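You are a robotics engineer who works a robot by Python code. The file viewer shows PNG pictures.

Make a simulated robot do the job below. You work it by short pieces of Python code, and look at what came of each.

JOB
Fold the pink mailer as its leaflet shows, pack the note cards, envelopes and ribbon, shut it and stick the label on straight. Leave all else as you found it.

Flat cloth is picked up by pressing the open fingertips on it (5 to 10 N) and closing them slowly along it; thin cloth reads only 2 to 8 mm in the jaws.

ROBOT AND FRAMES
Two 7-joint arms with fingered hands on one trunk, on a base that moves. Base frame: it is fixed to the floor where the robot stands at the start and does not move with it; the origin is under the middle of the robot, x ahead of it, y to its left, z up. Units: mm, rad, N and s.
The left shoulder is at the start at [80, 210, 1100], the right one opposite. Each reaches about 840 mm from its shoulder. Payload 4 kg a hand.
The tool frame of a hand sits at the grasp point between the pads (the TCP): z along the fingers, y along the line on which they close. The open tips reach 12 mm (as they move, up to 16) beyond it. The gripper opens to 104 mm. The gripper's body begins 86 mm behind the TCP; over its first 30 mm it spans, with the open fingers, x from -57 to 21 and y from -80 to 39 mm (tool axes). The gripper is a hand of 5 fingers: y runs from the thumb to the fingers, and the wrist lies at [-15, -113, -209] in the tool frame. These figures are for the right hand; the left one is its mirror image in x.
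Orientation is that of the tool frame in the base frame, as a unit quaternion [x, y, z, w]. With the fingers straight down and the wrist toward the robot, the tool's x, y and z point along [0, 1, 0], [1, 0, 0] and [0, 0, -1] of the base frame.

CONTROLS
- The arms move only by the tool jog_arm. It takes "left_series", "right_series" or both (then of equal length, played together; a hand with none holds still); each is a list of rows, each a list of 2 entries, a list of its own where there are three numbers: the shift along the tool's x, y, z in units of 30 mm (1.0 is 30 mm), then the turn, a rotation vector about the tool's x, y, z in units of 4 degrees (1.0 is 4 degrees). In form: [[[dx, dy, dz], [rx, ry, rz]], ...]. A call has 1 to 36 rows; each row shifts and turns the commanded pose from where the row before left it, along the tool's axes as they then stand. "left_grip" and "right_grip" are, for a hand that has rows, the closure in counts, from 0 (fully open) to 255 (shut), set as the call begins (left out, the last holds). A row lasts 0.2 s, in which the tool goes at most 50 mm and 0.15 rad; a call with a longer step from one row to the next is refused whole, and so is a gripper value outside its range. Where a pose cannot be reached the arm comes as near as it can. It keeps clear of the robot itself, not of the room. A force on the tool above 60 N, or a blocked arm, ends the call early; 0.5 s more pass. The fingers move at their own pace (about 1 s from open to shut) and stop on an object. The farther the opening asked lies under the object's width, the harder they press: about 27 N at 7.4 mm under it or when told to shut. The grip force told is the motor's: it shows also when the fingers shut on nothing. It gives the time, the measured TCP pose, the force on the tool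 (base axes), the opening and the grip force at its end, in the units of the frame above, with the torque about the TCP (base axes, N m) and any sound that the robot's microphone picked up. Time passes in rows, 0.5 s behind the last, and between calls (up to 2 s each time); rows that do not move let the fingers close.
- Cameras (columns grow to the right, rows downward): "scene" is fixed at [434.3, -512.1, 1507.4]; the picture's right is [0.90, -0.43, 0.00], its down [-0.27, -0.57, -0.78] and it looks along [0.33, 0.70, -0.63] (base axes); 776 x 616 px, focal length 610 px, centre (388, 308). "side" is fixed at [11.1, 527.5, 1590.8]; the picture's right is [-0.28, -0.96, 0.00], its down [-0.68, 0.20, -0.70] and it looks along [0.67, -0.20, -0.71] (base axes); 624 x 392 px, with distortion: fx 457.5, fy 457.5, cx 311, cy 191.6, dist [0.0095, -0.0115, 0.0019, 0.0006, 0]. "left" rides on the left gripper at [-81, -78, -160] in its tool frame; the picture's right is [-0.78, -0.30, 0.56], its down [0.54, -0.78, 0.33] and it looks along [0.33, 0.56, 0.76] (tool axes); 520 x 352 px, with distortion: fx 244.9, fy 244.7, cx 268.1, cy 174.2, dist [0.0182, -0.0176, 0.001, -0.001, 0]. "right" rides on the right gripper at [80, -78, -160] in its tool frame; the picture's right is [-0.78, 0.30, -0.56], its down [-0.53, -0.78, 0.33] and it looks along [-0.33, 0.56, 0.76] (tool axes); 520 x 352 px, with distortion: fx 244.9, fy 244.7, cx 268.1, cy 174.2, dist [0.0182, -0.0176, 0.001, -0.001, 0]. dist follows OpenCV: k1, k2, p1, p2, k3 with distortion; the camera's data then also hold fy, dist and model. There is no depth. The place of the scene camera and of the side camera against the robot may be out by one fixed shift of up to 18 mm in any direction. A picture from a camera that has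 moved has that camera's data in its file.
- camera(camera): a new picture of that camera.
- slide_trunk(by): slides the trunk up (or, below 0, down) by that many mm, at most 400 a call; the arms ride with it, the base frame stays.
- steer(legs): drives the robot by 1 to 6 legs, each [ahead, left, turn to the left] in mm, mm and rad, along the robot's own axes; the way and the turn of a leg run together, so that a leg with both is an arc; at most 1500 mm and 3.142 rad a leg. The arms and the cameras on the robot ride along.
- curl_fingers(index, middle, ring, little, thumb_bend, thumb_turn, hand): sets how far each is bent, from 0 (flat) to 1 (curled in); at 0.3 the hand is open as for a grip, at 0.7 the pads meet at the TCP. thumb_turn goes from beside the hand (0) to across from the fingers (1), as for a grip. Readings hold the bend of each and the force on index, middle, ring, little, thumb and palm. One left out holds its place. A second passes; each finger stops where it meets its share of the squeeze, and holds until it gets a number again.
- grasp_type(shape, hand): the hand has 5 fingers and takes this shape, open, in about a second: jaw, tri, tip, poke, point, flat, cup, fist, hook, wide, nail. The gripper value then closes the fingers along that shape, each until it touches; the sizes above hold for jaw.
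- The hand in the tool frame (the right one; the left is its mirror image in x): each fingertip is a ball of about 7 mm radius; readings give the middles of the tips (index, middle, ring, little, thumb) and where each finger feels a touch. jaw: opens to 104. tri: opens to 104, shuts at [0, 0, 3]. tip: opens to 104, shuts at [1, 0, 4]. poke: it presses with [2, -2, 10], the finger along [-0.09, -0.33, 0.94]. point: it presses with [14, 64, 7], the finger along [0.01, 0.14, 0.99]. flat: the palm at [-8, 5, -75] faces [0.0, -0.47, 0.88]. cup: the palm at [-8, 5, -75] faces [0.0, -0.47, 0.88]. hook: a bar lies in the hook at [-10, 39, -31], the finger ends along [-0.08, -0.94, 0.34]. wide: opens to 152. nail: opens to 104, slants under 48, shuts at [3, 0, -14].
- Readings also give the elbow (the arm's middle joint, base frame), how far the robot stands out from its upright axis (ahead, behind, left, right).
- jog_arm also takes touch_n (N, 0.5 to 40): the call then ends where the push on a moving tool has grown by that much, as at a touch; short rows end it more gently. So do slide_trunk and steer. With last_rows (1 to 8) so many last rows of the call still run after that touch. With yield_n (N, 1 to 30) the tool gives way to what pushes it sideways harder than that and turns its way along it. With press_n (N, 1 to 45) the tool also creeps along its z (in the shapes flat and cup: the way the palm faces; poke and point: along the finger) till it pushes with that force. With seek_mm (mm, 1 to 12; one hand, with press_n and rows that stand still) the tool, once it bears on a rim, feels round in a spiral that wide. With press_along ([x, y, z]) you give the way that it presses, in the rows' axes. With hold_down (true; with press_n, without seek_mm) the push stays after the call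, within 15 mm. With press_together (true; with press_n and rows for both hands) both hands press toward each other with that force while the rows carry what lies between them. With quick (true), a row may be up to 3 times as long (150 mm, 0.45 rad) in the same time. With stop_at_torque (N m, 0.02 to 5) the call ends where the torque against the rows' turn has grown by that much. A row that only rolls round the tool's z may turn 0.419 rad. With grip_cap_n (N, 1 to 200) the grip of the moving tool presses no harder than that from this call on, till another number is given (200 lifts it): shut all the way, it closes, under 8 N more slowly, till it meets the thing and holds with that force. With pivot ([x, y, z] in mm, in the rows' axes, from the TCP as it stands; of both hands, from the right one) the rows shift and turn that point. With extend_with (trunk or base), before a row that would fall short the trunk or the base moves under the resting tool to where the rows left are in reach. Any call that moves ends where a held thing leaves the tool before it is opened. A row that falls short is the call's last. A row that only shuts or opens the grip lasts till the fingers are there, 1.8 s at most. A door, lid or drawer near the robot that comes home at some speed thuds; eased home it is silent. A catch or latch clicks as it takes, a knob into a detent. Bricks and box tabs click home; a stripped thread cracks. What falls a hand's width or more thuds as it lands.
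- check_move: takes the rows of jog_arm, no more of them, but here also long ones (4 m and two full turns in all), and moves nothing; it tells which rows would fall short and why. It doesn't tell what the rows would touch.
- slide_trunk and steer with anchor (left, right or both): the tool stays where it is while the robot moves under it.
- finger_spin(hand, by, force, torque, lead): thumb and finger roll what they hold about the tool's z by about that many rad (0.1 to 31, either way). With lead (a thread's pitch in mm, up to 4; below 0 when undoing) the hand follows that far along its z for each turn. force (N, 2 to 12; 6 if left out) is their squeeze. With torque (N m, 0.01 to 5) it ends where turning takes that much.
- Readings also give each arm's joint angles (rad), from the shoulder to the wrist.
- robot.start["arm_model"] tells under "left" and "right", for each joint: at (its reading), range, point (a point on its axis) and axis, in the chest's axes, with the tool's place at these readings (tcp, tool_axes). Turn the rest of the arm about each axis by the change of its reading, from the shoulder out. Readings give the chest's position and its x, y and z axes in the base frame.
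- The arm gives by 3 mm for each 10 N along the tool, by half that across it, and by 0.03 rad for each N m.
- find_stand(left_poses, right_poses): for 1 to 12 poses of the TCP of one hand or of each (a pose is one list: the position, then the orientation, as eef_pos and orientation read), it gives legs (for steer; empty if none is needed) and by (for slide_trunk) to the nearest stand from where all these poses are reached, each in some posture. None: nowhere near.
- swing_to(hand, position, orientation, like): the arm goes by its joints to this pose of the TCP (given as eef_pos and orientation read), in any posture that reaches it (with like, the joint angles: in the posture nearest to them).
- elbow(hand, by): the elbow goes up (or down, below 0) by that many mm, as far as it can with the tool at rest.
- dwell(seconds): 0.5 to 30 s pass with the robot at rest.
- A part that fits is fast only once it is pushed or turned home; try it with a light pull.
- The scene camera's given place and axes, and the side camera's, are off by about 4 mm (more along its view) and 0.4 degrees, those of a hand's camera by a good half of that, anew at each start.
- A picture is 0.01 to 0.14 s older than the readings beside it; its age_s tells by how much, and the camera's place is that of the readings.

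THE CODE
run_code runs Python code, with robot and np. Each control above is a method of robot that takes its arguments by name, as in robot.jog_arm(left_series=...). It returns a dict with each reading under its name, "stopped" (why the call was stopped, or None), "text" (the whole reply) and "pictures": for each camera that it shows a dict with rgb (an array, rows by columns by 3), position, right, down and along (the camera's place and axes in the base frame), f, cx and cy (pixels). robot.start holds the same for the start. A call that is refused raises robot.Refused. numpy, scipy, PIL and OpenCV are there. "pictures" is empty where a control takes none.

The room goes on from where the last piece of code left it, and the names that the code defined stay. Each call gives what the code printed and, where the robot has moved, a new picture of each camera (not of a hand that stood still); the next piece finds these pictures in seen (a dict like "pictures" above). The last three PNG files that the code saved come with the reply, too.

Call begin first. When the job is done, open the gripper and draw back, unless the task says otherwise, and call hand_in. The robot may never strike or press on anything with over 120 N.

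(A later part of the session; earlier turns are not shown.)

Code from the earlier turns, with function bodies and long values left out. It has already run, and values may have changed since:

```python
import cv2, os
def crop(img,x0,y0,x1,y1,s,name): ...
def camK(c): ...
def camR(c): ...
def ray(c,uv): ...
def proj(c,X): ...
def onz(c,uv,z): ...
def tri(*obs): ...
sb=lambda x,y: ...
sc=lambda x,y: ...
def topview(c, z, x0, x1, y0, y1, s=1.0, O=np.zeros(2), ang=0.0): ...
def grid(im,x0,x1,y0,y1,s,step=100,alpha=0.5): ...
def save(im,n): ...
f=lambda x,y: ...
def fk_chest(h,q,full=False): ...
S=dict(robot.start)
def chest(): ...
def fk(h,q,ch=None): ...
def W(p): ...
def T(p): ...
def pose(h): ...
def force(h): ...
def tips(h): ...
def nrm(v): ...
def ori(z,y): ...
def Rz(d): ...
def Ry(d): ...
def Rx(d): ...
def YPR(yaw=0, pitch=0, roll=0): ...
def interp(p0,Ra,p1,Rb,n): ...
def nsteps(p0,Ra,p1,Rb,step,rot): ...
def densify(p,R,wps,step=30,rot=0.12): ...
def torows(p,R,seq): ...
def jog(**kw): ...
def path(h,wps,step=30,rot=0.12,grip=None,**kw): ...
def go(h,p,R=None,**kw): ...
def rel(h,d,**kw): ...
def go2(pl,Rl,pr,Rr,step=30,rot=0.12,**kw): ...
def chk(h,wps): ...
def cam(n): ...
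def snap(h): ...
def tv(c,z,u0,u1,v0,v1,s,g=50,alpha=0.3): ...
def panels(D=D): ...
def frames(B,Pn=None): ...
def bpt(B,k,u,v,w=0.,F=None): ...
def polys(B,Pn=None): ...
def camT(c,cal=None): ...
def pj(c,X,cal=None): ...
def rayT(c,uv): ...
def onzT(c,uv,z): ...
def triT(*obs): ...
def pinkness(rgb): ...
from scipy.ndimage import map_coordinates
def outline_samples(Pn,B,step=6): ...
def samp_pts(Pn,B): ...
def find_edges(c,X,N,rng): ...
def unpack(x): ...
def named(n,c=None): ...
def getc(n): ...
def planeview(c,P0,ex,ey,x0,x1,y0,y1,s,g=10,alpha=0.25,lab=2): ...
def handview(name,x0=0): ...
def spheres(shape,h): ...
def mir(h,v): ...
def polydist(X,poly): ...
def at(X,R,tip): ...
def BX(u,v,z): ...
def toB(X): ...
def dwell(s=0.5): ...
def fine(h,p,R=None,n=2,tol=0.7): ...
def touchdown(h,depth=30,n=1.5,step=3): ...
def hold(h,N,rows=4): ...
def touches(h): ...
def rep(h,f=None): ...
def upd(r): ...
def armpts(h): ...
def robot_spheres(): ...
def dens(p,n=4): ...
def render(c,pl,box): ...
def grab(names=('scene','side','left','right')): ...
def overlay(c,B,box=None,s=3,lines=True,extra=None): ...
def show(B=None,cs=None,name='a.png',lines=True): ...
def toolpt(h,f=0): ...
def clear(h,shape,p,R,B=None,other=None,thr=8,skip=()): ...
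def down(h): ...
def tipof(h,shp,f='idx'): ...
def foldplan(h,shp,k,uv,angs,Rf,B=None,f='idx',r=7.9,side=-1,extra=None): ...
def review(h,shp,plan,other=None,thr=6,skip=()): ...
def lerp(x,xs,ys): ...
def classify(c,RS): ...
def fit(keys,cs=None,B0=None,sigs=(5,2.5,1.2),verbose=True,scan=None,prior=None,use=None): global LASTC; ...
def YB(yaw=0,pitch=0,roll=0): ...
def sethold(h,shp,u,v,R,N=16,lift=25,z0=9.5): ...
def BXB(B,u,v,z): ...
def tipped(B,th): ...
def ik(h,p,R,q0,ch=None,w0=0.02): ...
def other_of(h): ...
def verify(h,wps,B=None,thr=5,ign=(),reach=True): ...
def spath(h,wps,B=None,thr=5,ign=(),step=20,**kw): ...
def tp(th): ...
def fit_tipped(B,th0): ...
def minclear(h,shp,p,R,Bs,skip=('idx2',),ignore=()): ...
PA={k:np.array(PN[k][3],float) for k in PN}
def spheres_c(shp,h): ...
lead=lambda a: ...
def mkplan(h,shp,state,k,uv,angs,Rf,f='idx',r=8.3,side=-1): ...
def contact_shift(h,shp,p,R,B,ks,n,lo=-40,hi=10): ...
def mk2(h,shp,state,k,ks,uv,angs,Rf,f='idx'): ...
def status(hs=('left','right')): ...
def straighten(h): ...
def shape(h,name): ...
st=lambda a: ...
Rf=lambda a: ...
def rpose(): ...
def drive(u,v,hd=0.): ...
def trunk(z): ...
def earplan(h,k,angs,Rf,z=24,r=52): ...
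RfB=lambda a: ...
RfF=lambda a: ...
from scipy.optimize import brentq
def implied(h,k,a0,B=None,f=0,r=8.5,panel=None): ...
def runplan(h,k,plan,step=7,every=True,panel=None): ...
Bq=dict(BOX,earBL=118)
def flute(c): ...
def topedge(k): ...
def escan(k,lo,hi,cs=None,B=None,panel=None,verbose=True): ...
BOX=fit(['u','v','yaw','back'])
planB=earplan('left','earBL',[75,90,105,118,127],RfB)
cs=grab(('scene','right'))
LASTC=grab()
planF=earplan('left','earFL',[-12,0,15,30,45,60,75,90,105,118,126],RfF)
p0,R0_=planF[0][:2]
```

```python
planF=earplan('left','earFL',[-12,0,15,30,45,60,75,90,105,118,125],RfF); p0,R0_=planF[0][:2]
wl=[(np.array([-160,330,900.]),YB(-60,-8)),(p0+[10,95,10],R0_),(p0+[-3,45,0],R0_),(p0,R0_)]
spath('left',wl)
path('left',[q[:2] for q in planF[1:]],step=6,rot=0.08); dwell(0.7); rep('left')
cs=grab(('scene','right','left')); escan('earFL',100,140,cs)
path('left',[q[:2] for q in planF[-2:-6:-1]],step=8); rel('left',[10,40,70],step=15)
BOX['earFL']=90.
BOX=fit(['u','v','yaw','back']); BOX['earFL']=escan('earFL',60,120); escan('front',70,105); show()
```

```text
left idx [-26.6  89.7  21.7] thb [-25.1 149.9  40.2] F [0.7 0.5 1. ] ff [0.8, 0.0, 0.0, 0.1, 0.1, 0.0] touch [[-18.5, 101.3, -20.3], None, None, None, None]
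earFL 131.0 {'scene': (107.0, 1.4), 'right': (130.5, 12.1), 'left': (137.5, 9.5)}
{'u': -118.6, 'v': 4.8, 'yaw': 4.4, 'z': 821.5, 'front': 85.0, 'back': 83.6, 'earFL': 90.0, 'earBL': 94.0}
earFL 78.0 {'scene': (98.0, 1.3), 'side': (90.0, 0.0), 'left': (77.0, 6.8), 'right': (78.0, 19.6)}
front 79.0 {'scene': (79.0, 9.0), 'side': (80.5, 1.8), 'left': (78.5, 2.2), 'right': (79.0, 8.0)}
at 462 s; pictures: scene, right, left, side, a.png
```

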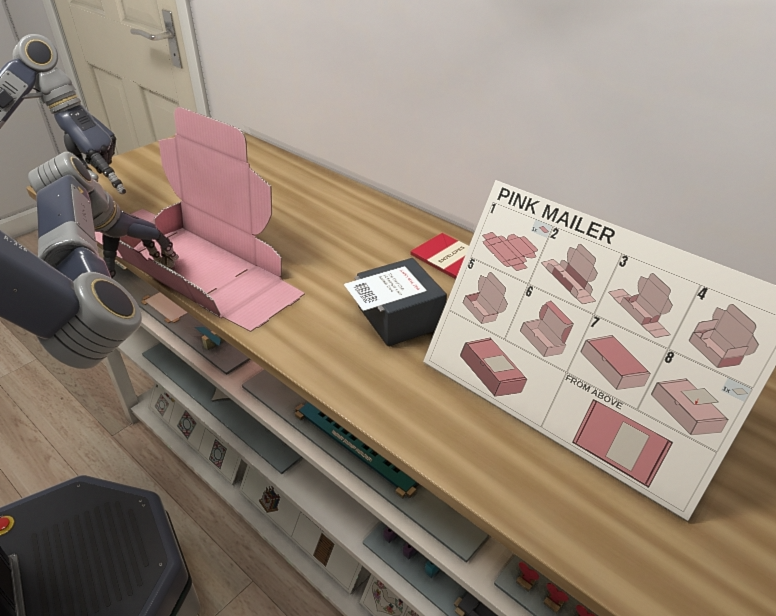

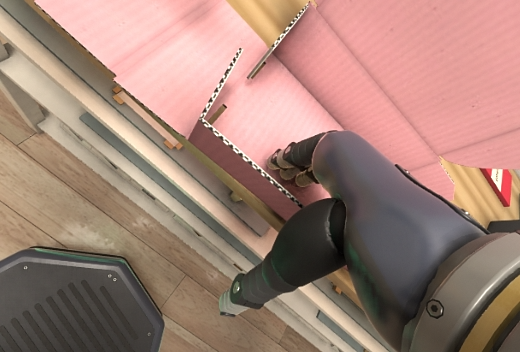

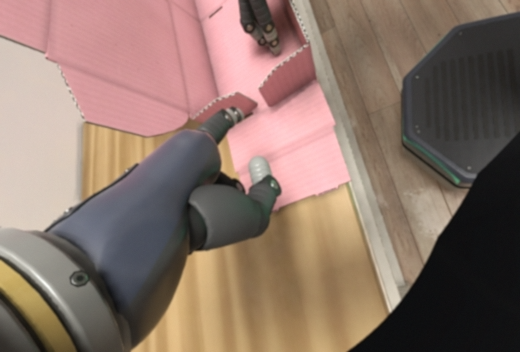

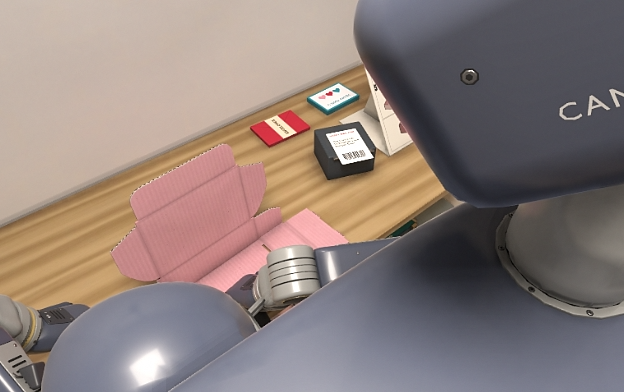

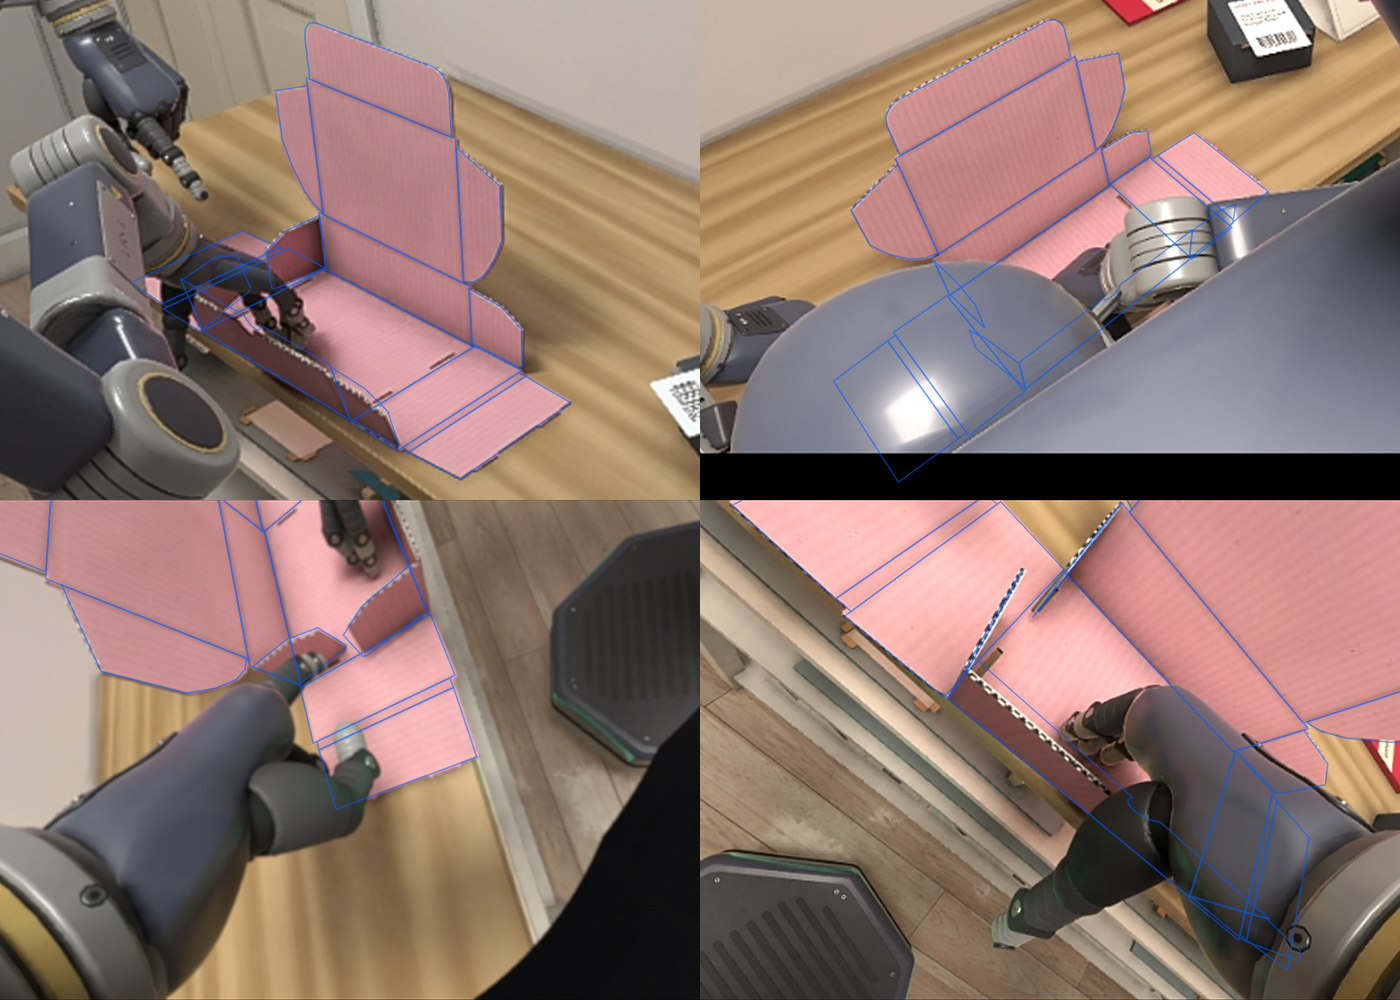

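```python
dwell(0.5); rep('right'); print(S['right_fingertips'],S['right_bend']); BOX['front']=79.
print(clear('right','jaw',*pose('right'),BOX,thr=20))
rel('right',[6,0,30],step=8); rep('right')
for i in range(2):
    BOX=fit(['u','v','yaw','back']); BOX['front']=escan('front',70,105); BOX['earFL']=escan('earFL',60,120); escan('earBL',60,120)
    if i==0: dwell(20)
show()
```

```text
right idx [-39.   42.3  11.6] thb [-156.    21.5   29.7] F [-7.5 -1.  17.9] ff [0.0, 17.6, 0.1, 0.0, 0.0, 0.0] touch [None, [-10.1, 60.9, 12.2], None, None, None]
[[6.1, 59.8, 3.1], [-10.9, 58.6, 3.4], [-28.2, 58.9, 0.3], [-43.0, 58.0, -19.3], [0.0, -60.3, 2.3]] [0.3, 0.3, 0.3, 0.3, 0.3, 0.97]
{'table': ('mid2', 4.3), 'base': ('mid2', 2.4)}
right idx [-32.8  39.2  33.2] thb [-148.1   18.4   56.4] F [ 0.4 -0.2  0.3] ff [0.0, 0.0, 0.0, 0.0, 0.1, 0.0] touch None
{'u': -110.0, 'v': 5.7, 'yaw': 4.4, 'z': 821.5, 'front': 79.0, 'back': 84.1, 'earFL': 78.0, 'earBL': 94.0}
front 78.0 {'scene': (78.0, 9.5), 'side': (99.0, 1.9), 'left': (78.0, 4.3), 'right': (78.0, 9.5)}
earFL 79.0 {'scene': (78.5, 2.8), 'side': (120.0, 0.0), 'left': (76.5, 7.7), 'right': (79.0, 18.6)}
earBL 92.5 {'scene': (95.0, 4.8), 'side': (120.0, 0.6), 'left': (91.0, 4.6), 'right': (92.5, 17.8)}
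{'u': -110.0, 'v': 5.7, 'yaw': 4.4, 'z': 821.5, 'front': 78.0, 'back': 84.1, 'earFL': 79.0, 'earBL': 94.0}
front 78.0 {'scene': (78.0, 9.6), 'side': (99.5, 1.7), 'left': (78.0, 4.2), 'right': (78.0, 9.5)}
earFL 79.0 {'scene': (80.0, 2.6), 'side': (89.0, 0.1), 'left': (77.5, 7.7), 'right': (79.0, 18.6)}
earBL 92.5 {'scene': (94.5, 4.8), 'side': (120.0, 0.5), 'left': (91.5, 4.5), 'right': (92.5, 17.6)}
at 484 s; pictures: scene, right, side, a.png
```

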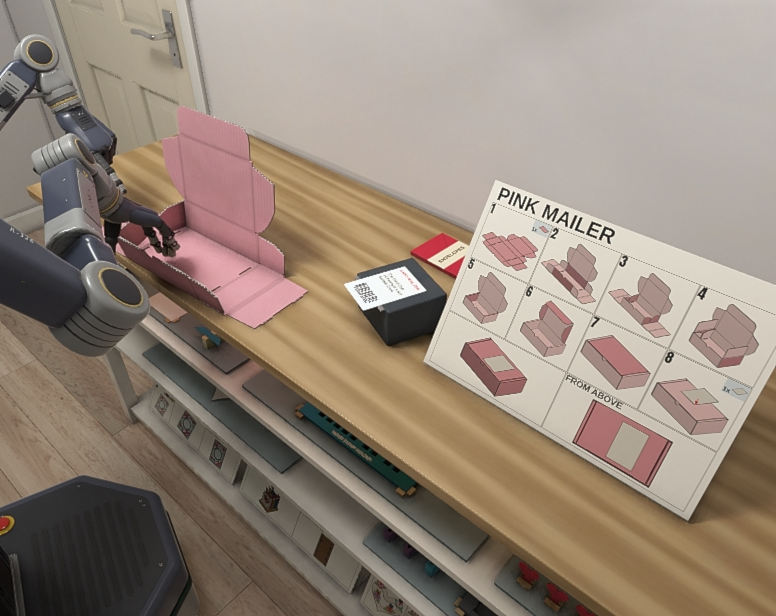

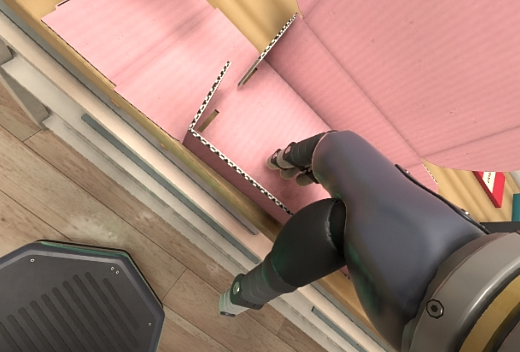

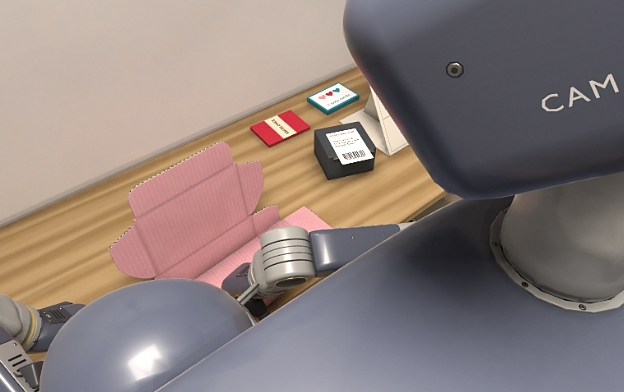

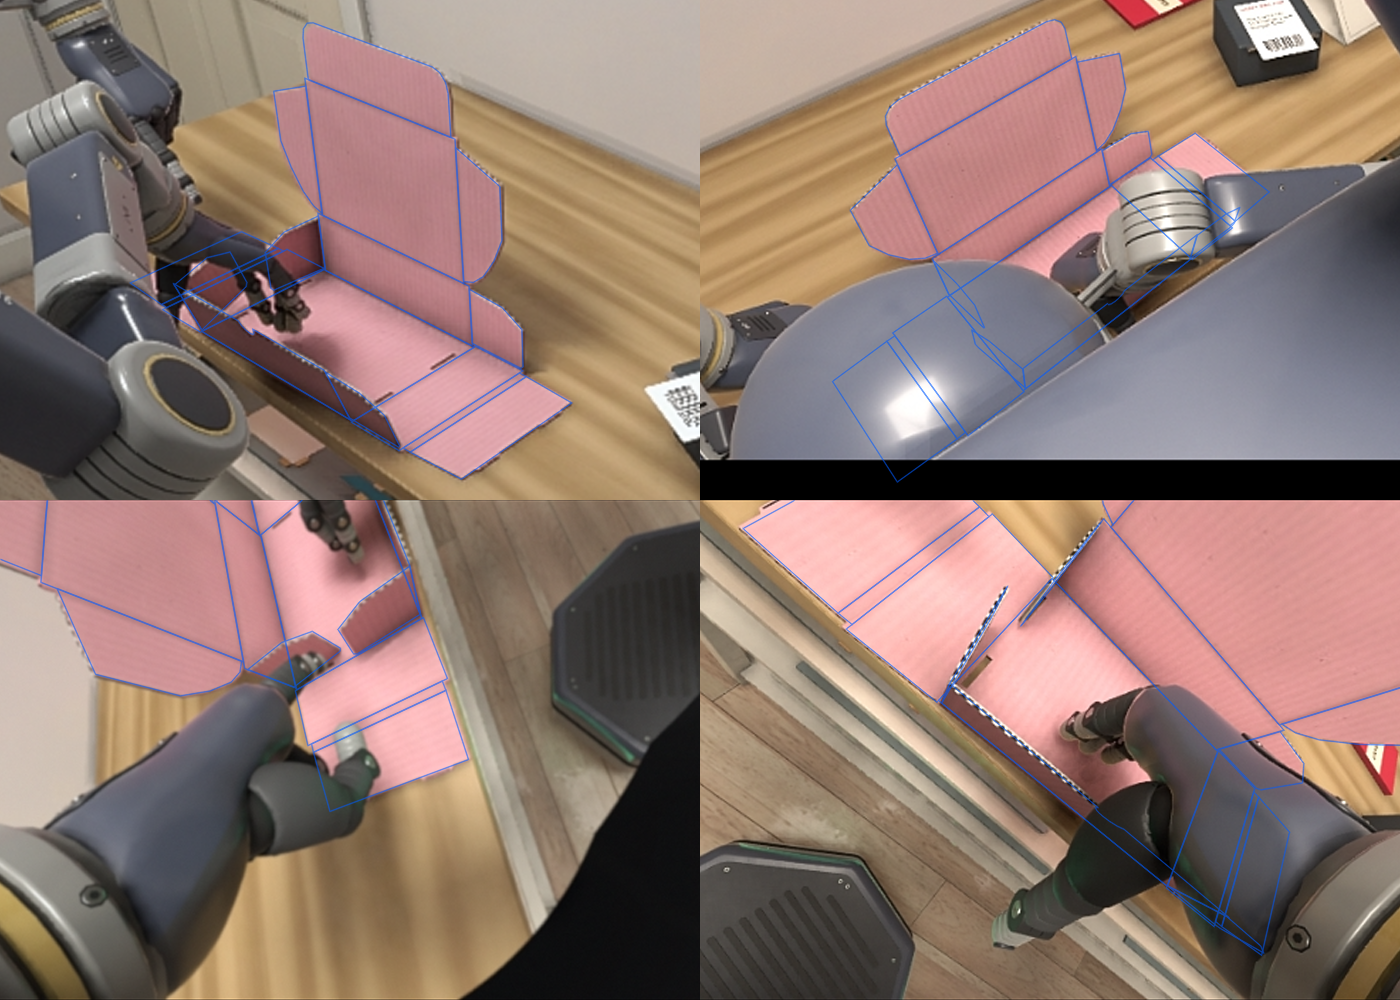

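```python
BOX['earBL']=93.
def holdj(h,u,v,yaw,N,pitch=-8,via=None):
    R=YB(yaw,pitch); p=at(BX(u,v,10.5),R,tipof(h,'jaw','mid'))
    spath(h,(via or [])+[(p+[0,0,22],R),(p+[0,0,9],R)],thr=2,step=15); touchdown(h,depth=20); hold(h,N,rows=4); rep(h)
holdj('right',-30,10,8,9)
BOX=fit(['u','v','yaw','back'])
planF=earplan('left','earFL',[65,80,95,110,120,130],RfF,z=28); p0,R0_=planF[0][:2]
spath('left',[(p0+[0,15,30],R0_),(p0,R0_)],thr=2)
path('left',[q[:2] for q in planF[1:]],step=6,rot=0.08); dwell(0.7); rep('left')
cs=grab(('scene','right','left')); fr=escan('front',60,100,cs); escan('earFL',100,145,cs,dict(BOX,front=fr)); show(dict(BOX,front=fr,earFL=128),cs,name='b.png')
path('left',[q[:2] for q in planF[-2::-1]],step=8); rel('left',[10,40,70],step=15)
BOX=fit(['u','v','yaw','back']); BOX['front']=escan('front',70,105); BOX['earFL']=escan('earFL',60,120); show()
```

```text
STOPPED stopped in row 5 (right hand): the force on the tool changed by as much as was asked; the commanded pose now lies on the row's line, as far along as the tool got
right idx [-27.8  27.6  10. ] thb [-143.6    4.1   26.7] F [ 0.3 -1.1  8.8] ff [0.0, 8.8, 0.0, 0.1, 0.0, 0.0] touch [None, [-8.8, 60.3, 10.2], None, None, None]
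{'u': -109.6, 'v': 5.4, 'yaw': 4.4, 'z': 821.5, 'front': 78.0, 'back': 84.3, 'earFL': 79.0, 'earBL': 93.0}
left idx [-31.3  82.1  35.2] thb [-32.7 146.5  50.9] F [ 1.2  1.  -0.1] ff [0.8, 0.0, 0.0, 0.0, 0.0, 0.0] touch [[-14.6, 104.5, -26.0], None, None, None, None]
front 77.5 {'scene': (77.5, 9.6), 'right': (78.5, 9.7), 'left': (76.0, 5.8)}
earFL 139.0 {'scene': (100.0, 1.3), 'right': (139.0, 16.7), 'left': (137.5, 10.0)}
{'u': -109.1, 'v': 5.8, 'yaw': 4.4, 'z': 821.5, 'front': 78.0, 'back': 84.4, 'earFL': 79.0, 'earBL': 93.0}
front 77.5 {'scene': (77.0, 7.7), 'side': (83.5, 1.4), 'left': (76.0, 4.7), 'right': (78.0, 9.8)}
earFL 98.5 {'scene': (66.0, 1.4), 'side': (120.0, 0.0), 'left': (93.5, 5.9), 'right': (99.5, 22.5)}
at 499 s; pictures: scene, right, left, side, b.png, a.png
```

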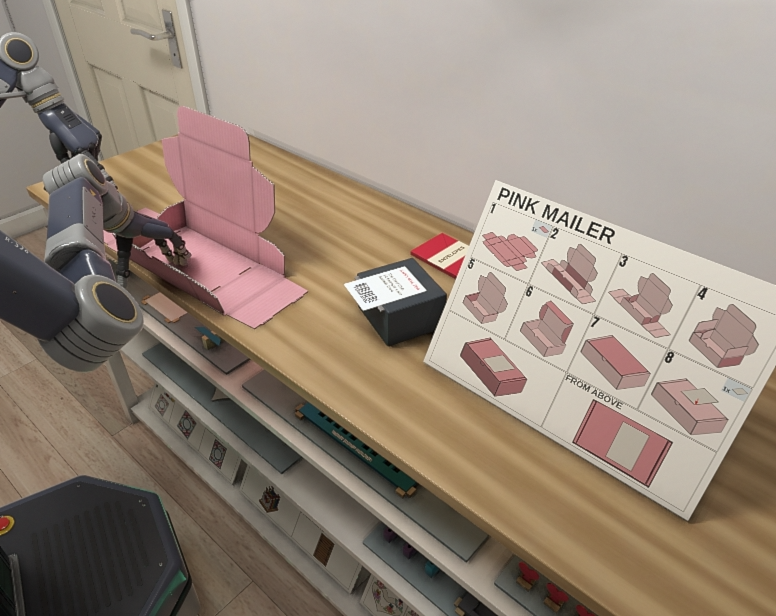

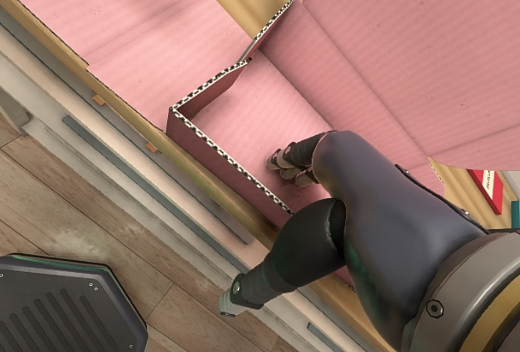

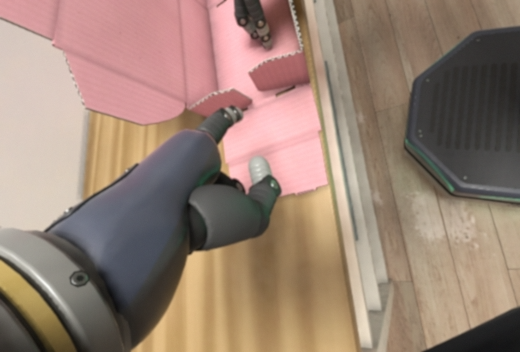

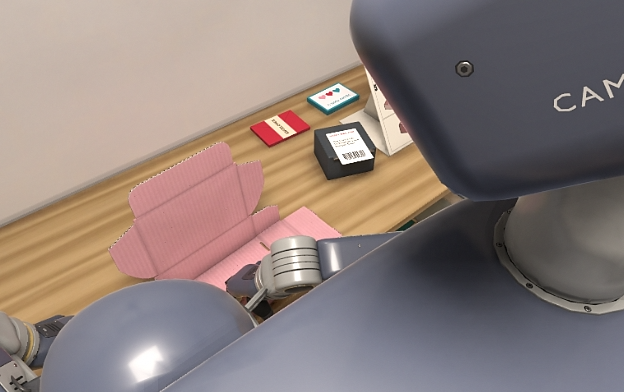

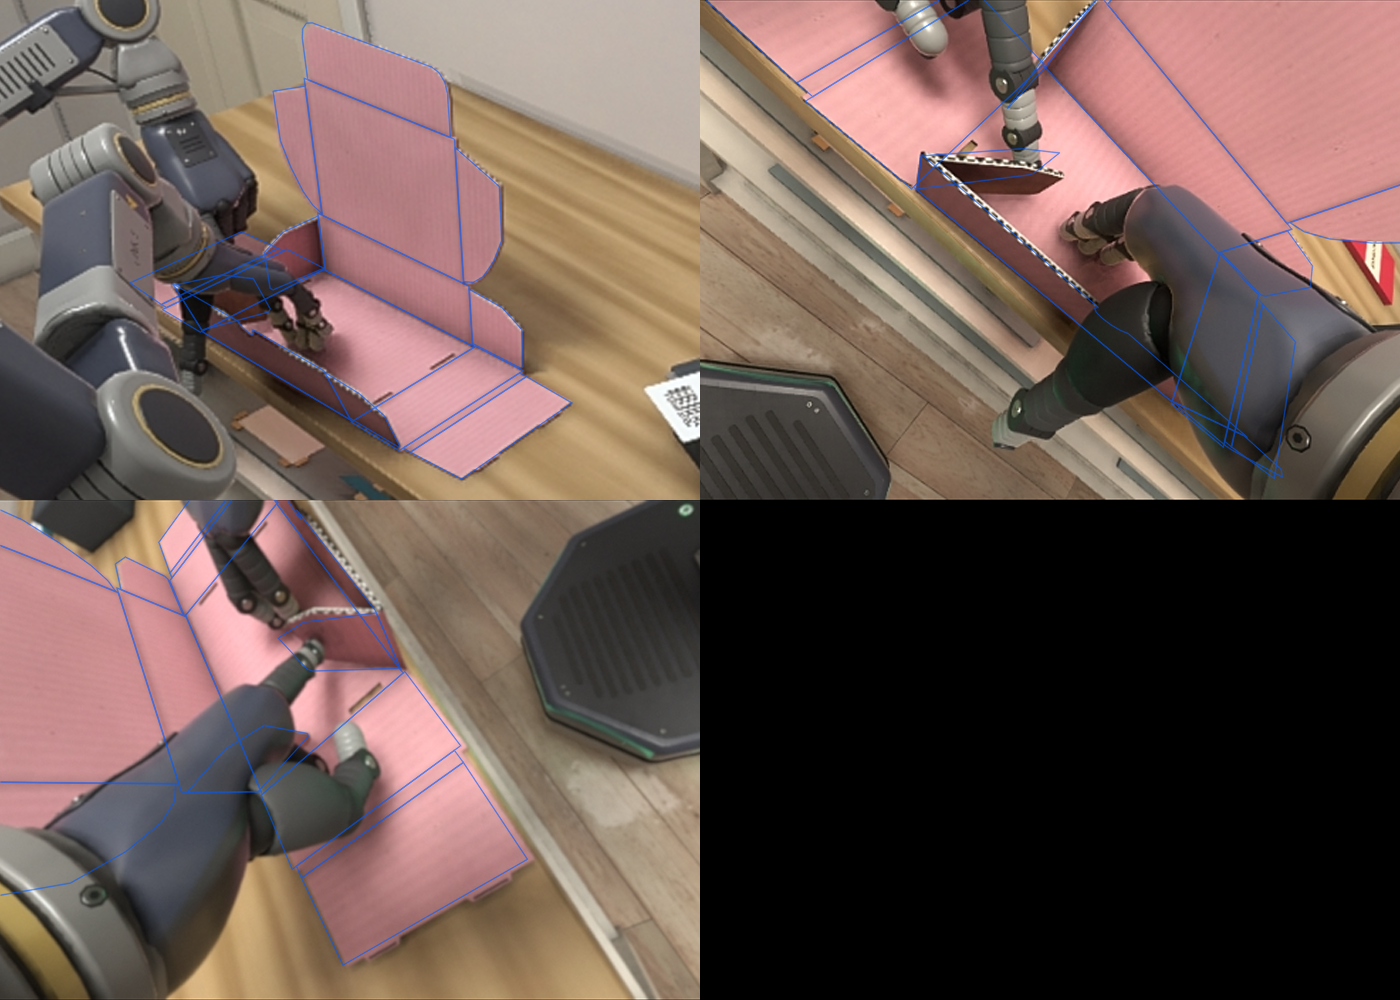

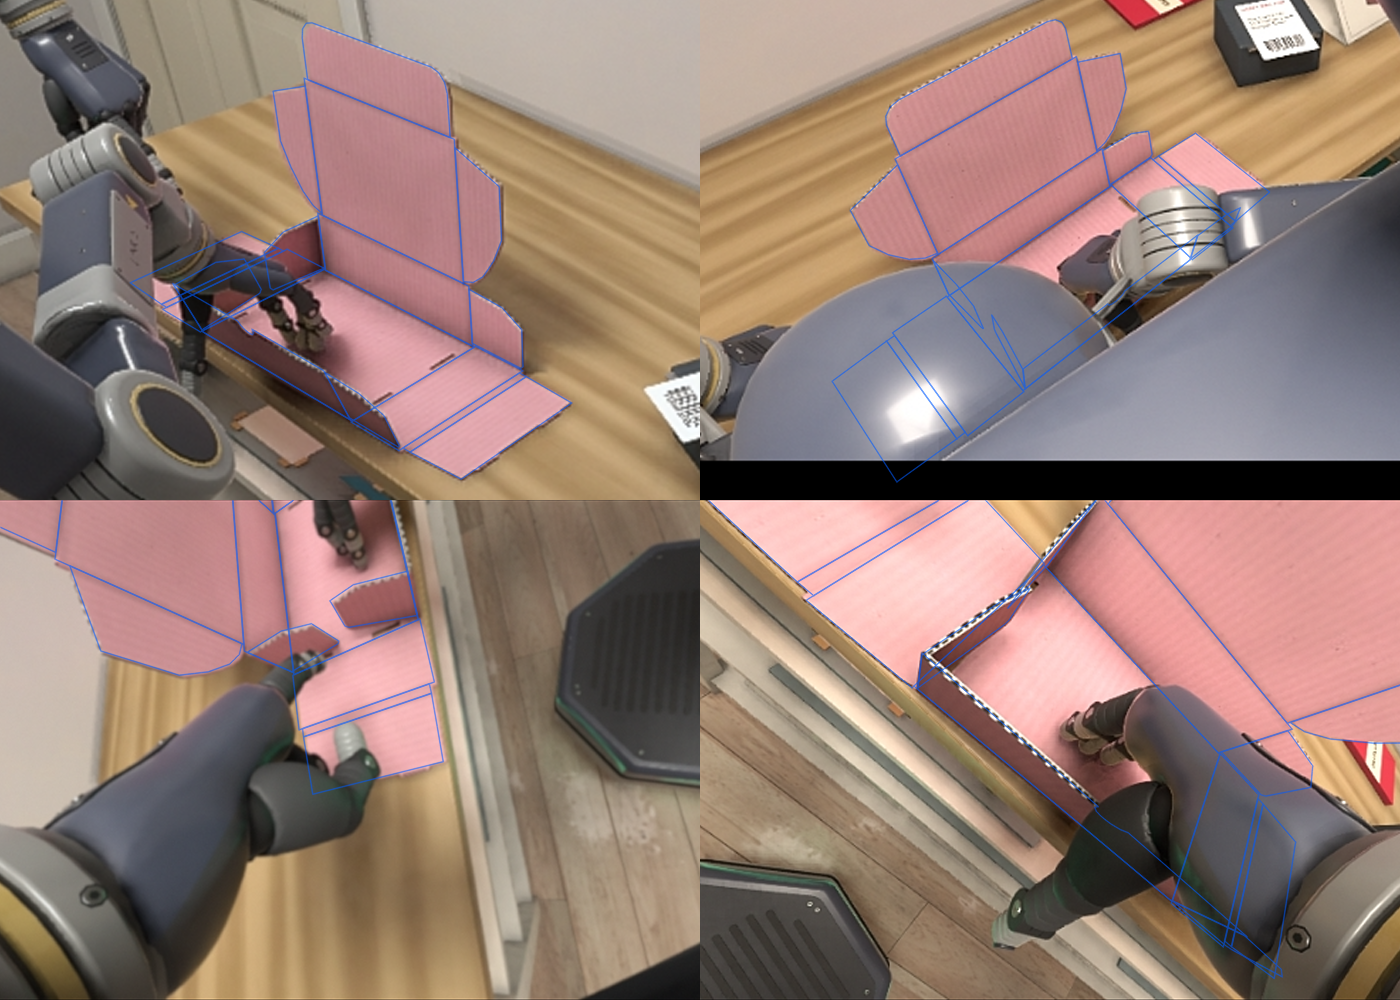

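```python
rel('right',[0,0,15],step=6); 
spath('right',[(pose('right')[0]+[0,0,70],None),(np.array([-260,-200,1000.]),YPR(35,0))])
spath('left',[(np.array([-215,260,1000.]),YPR(-45,0))])
drive(-590,-10,0); trunk(1290)
shape('left','jaw'); shape('right','long'); status()
go2([-250,160,1000],YPR(-20,0),[-240,-280,1000],YPR(45,0))
drive(-590,-10,14); trunk(1265); status()
```

```text
left hand would fall short: row 1 (row 1: joint 1, 6 at its end (1 is at the shoulder); short by 12.0 mm and 0.052 rad; another posture of the arm reaches the last pose; with extend_with the robot looks for a place from which the rows are in reach)
Traceback (most recent call last):
  File "code58", line 4, in <module>
    spath('left',[(np.array([-215,260,1000.]),YPR(-45,0))])
    ~~~~~^^^^^^^^^^^^^^^^^^^^^^^^^^^^^^^^^^^^^^^^^^^^^^^^^^
  File "code32", line 19, in spath
    if not verify(h,wps,B,thr,ign): raise RuntimeError('path not clear')
                                    ^^^^^^^^^^^^^^^^^^^^^^^^^^^^^^^^^^^^
RuntimeError: path not clear
at 504 s; pictures: scene, right, side
```

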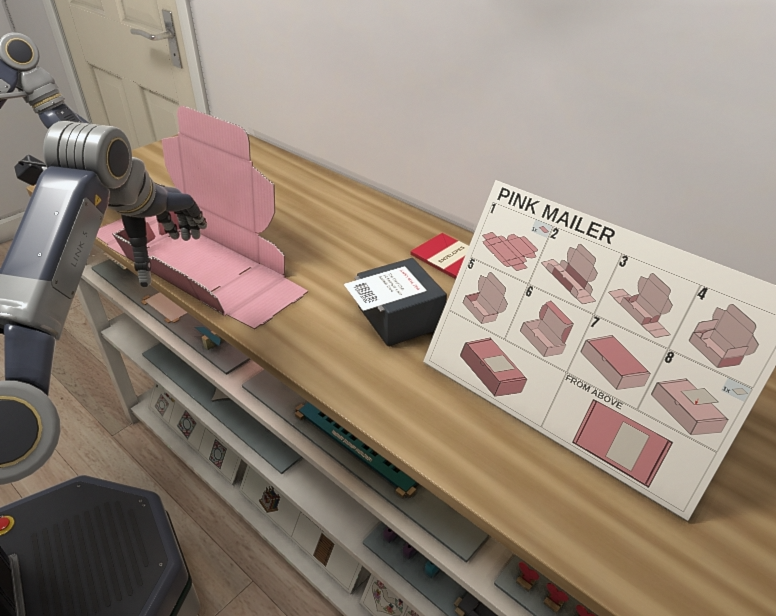

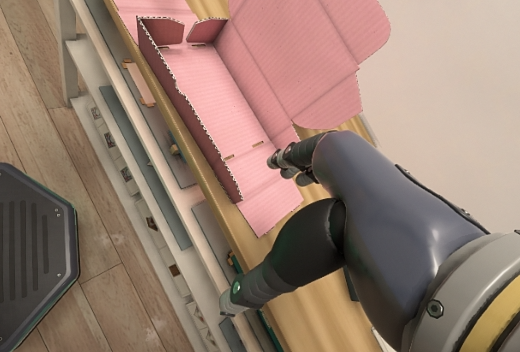

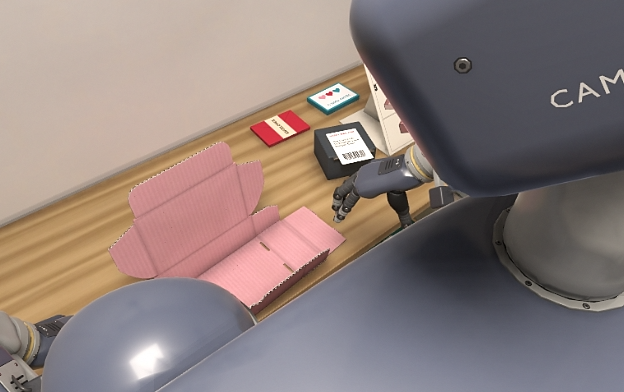

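```python
BOX=fit(['u','v','yaw','back'])
RfBR=lambda a: YB(lerp(a,[0,40,90,125],[105,98,70,55]),lerp(a,[0,60,125],[-12,-10,-5]))
RfFR=lambda a: YB(lerp(a,[0,40,90,125],[50,60,85,95]),-12)
RH=YB(-8,-8); ph=at(BX(-30,-5,10.5),RH,tipof('left','jaw','mid'))
planB=earplan('right','earBR',[-12,0,15,30,45,60,75,90,105,116,124],RfBR,z=26); review('right','long',planB,('left','jaw',ph,RH),skip=('idx2',))
p0,R0_=planB[0][:2]
wr=[(p0+[-60,-30,130],YB(85,-8)),(p0+[0,-22,90],R0_),(p0+[0,-12,0],R0_),(p0,R0_)]
print(verify('right',wr),chk('right',wr+[q[:2] for q in planB]))
print(verify('left',[(ph+[0,0,90],RH),(ph+[0,0,10],RH)]))
```

```text
{'u': -109.5, 'v': 5.7, 'yaw': 4.5, 'z': 821.5, 'front': 77.5, 'back': 84.3, 'earFL': 98.5, 'earBL': 93.0}
-12 [  21. -197.  861.] {'dustR': ('idx1', 3.0), 'earBR': ('idx1', -5.6)}
0 [  10. -200.  862.] {'earBR': ('idx1', 1.2)}
15 [  -6. -203.  863.] {}
30 [ -22. -202.  864.] {}
45 [ -38. -198.  865.] {'dustR': ('ring0', 1.7)}
60 [ -57. -191.  865.] {'dustR': ('palm', -0.2)}
75 [ -74. -181.  865.] {'dustR': ('palm', 2.8)}
90 [ -87. -168.  864.] {}
105 [ -95. -153.  863.] {}
116 [ -99. -141.  862.] {}
124 [-100. -133.  861.] {}
near: {'dustR': (('mid0', -4.6), array([  -3., -222.,  967.])), 'earBR': (('idx1', 4.5), array([  21., -203.,  861.]))}
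right hand would fall short: row 2, 3, 4 (row 2: joint 4 at its end (1 is at the shoulder); short by 31.0 mm and 0.157 rad; no clear posture reaches the last pose from here; it does with the base 100.0 mm ahead and 0.0 to the left; it does with the tool turned by [-0.035, -0.524, 0.07] rad about the base axes; with extend_with the robot looks for a place from which the rows are in reach)
False right hand would fall short: row 2, 3, 4, 5, 6, 7 (row 2: joint 4 at its end (1 is at the shoulder); short by 31.0 mm and 0.157 rad; another posture of the arm reaches the last pose; with extend_with the robot looks for a place from which the rows are in reach)
right fingertips at the last pose, as now bent (base frame): [[584.0, 453.0, 851.0], [601.0, 451.0, 850.0], [618.0, 449.0, 854.0], [632.0, 447.0, 873.0], [574.0, 336.0, 862.0]]
near: {'front': (('thb1', -7.1), array([-197.,   -9.,  853.]))}
False
at 504 s; pictures: scene, side
```

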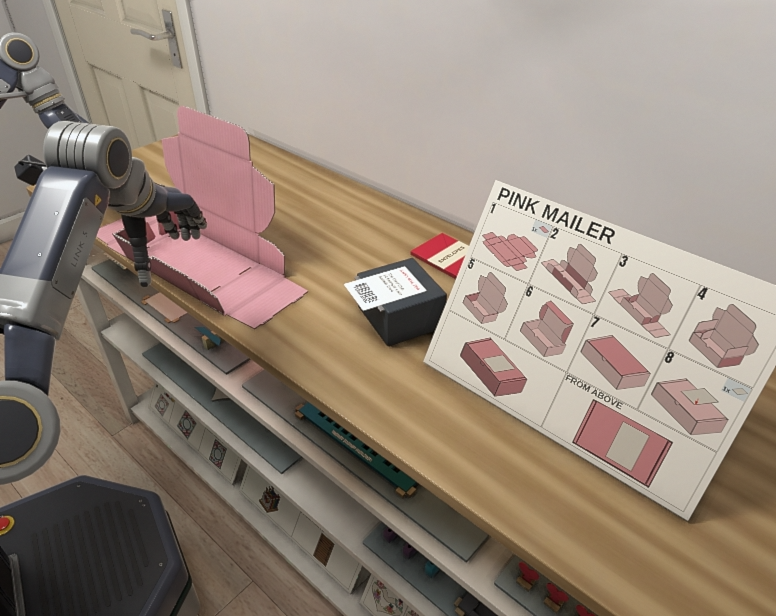

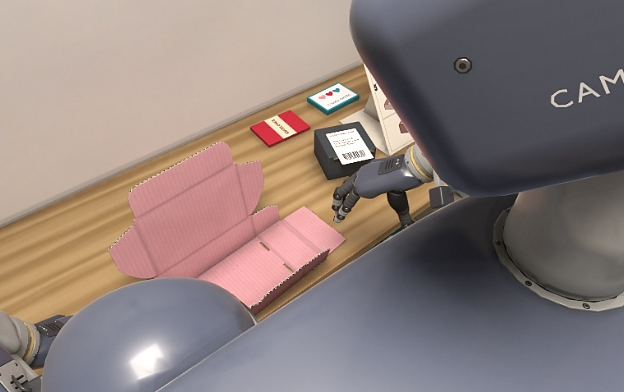

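```python
trunk(1330); drive(-590,0,14); status()
shape('left','jaw'); shape('right','long')
spath('right',[(np.array([-200,-270,1030.]),YPR(55,0))])
spath('left',[(np.array([-250,130,1000.]),YPR(-15,0))])
trunk(1275); status()
RH=YB(-8,-8); ph=at(BX(-30,-5,10.5),RH,tipof('left','jaw','mid'))
planB=earplan('right','earBR',[-12,0,15,30,45,60,75,90,105,116,124],RfBR,z=26); review('right','long',planB,('left','jaw',ph,RH),skip=('idx2',))
p0,R0_=planB[0][:2]
wr=[(p0+[-70,-30,130],YB(85,-8)),(p0+[-5,-25,90],R0_),(p0+[0,-12,0],R0_),(p0,R0_)]
print(verify('right',wr),chk('right',wr+[q[:2] for q in planB]))
print(verify('left',[(ph+[0,0,90],RH),(ph+[0,0,10],RH)]))
```

```text
robot (array([-587.11,   -1.59]), np.float64(13.696341093241864))
left p [-371.2  432.6  994.4] z [-0.17  0.13 -0.98] y [ 0.78 -0.59 -0.21] F [-0.1 -0.3  1.2] ff [0.0, 0.1, 0.0, 0.1, 0.1, 0.1] w 50.9 q [ 1.53  0.4  -0.86  1.89  0.84 -2.01 -1.18] elbow [-598.  319. 1047.]
right p [-199.9  -22.2 1070.8] z [ 0. -0. -1.] y [0.41 0.91 0.  ] F [ 0.1  0.4 -0.5] ff [0.1, 0.0, 0.1, 0.1, 0.1, 0.1] w 103.9 q [ 1.1   0.8  -1.39  2.19  1.01 -1.46 -0.07] elbow [-338. -362. 1119.]
t 508.0 stopped None
right [0.0, 1.0, 1.0, 1.0, 0.99, 0.87] [12.0, 96.1, -24.5]
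left p [-254.8  129.9  947.9] z [ 0.01  0.   -1.  ] y [ 0.96 -0.27  0.  ] F [-0.8  0.2 -0.8] ff [0.0, 0.0, 0.1, 0.2, 0.0, 0.1] w 101.6 q [ 1.1  -0.43 -1.32  2.2  -0.16 -1.46 -0.48] elbow [-611.  100. 1008.]
right p [-200.1 -271.2  976.2] z [-0.01 -0.   -1.  ] y [ 0.57  0.82 -0.  ] F [ 0.   0.  -0.6] ff [0.0, 0.0, 0.1, 0.0, 0.1, 0.0] w 50.1 q [ 1.85  0.48 -1.09  1.99  1.15 -1.86 -0.95] elbow [-485. -316. 1007.]
t 525.5 stopped None
-12 [  41. -236.  841.] {'earBR': ('idx1', -0.7)}
0 [  31. -240.  842.] {'earBR': ('idx1', 1.2)}
15 [  13. -243.  842.] {'earBR': ('idx1', 3.1)}
30 [  -5. -243.  843.] {'earBR': ('idx1', 4.9)}
45 [ -25. -240.  843.] {}
60 [ -50. -234.  843.] {}
75 [ -73. -224.  842.] {}
90 [ -93. -210.  840.] {}
105 [-105. -194.  838.] {}
116 [-112. -181.  837.] {}
124 [-115. -171.  835.] {}
True every row is in reach
right fingertips at the last pose, as now bent (base frame): [[583.0, 455.0, 853.0], [591.0, 353.0, 895.0], [605.0, 348.0, 901.0], [617.0, 347.0, 905.0], [568.0, 392.0, 862.0]]
True
at 526 s; pictures: scene, right, left, side
```

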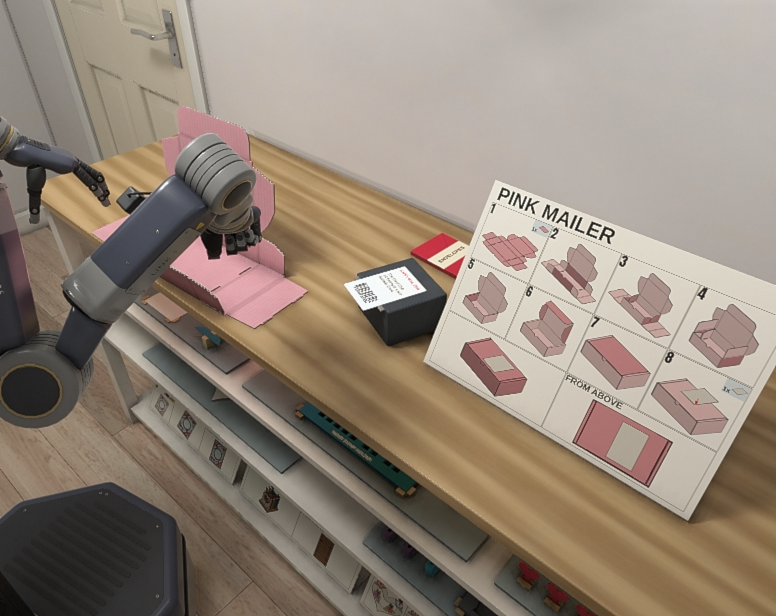

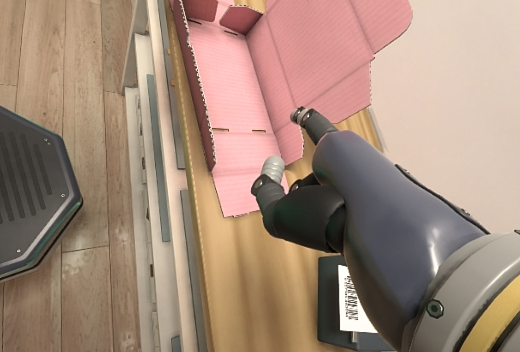

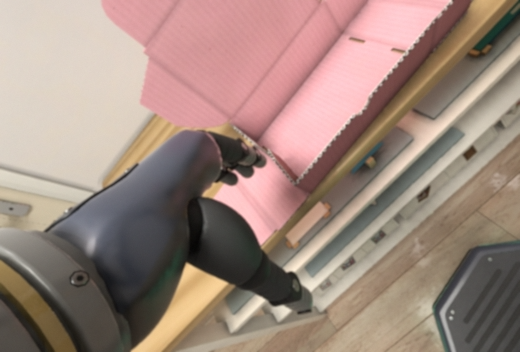

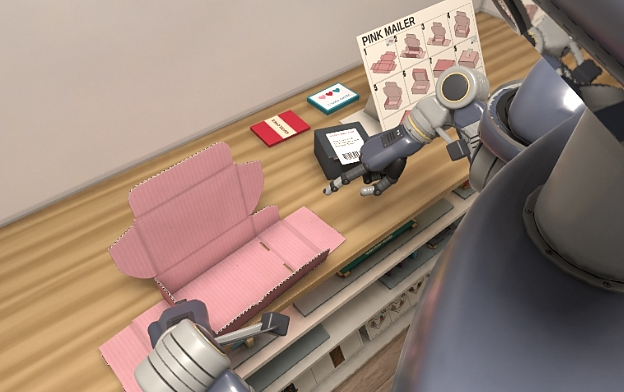

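```python
holdj('left',-30,-5,-8,9,via=[(ph+[0,0,90],RH)])
path('right',wr,step=15); status(['right'])
path('right',[q[:2] for q in planB[1:]],step=6,rot=0.08); dwell(0.7); rep('right')
cs=grab(('scene','side','right','left')); escan('earBR',100,145,cs)
path('right',[q[:2] for q in planB[-2:-6:-1]],step=8); rel('right',[-15,-35,70],step=15)
BOX['earBR']=90.
BOX=fit(['u','v','yaw','back']); BOX['front']=escan('front',70,105); BOX['earBR']=escan('earBR',60,120); show()
```

```text
STOPPED stopped in row 5 (left hand): the force on the tool changed by as much as was asked; the commanded pose now lies on the row's line, as far along as the tool got
left idx [-29.2 -22.5  12.5] thb [-144.2    0.2   27. ] F [-0.9  0.   8.1] ff [0.0, 8.2, 0.0, 0.0, 0.1, 0.0] touch [None, [8.6, 60.8, 11.3], None, None, None]
right p [  40.7 -234.   841.2] z [ 0.07 -0.2  -0.98] y [-0.32  0.92 -0.21] F [-0.8 -0.2  0.3] ff [0.0, 0.0, 0.1, 0.0, 0.0, 0.1] w 50.1 q [ 0.57  1.13 -1.    0.31  1.31 -1.49 -2.04] elbow [-218. -289. 1135.]
t 539.1 stopped None
right idx [ 18.6 -85.7  26.9] thb [ -14.9 -139.    38.1] F [-0.1  0.4 -0.4] ff [0.7, 0.0, 0.0, 0.1, 0.0, 0.0] touch [[17.9, 104.9, -23.9], None, None, None, None]
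earBR 123.5 {'scene': (100.0, 1.4), 'side': (122.5, 7.4), 'right': (127.5, 11.3), 'left': (122.0, 8.4)}
{'u': -109.9, 'v': 4.6, 'yaw': 4.9, 'z': 821.5, 'front': 77.5, 'back': 81.9, 'earFL': 98.5, 'earBL': 93.0, 'earBR': 90.0}
front 77.0 {'scene': (77.0, 6.7), 'side': (76.5, 5.2), 'left': (75.5, 6.4), 'right': (78.0, 5.6)}
earBR 90.0 {'scene': (120.0, 0.8), 'side': (89.0, 3.7), 'left': (90.0, 9.5), 'right': (91.5, 8.6)}
at 553 s; pictures: scene, right, left, side, a.png
```

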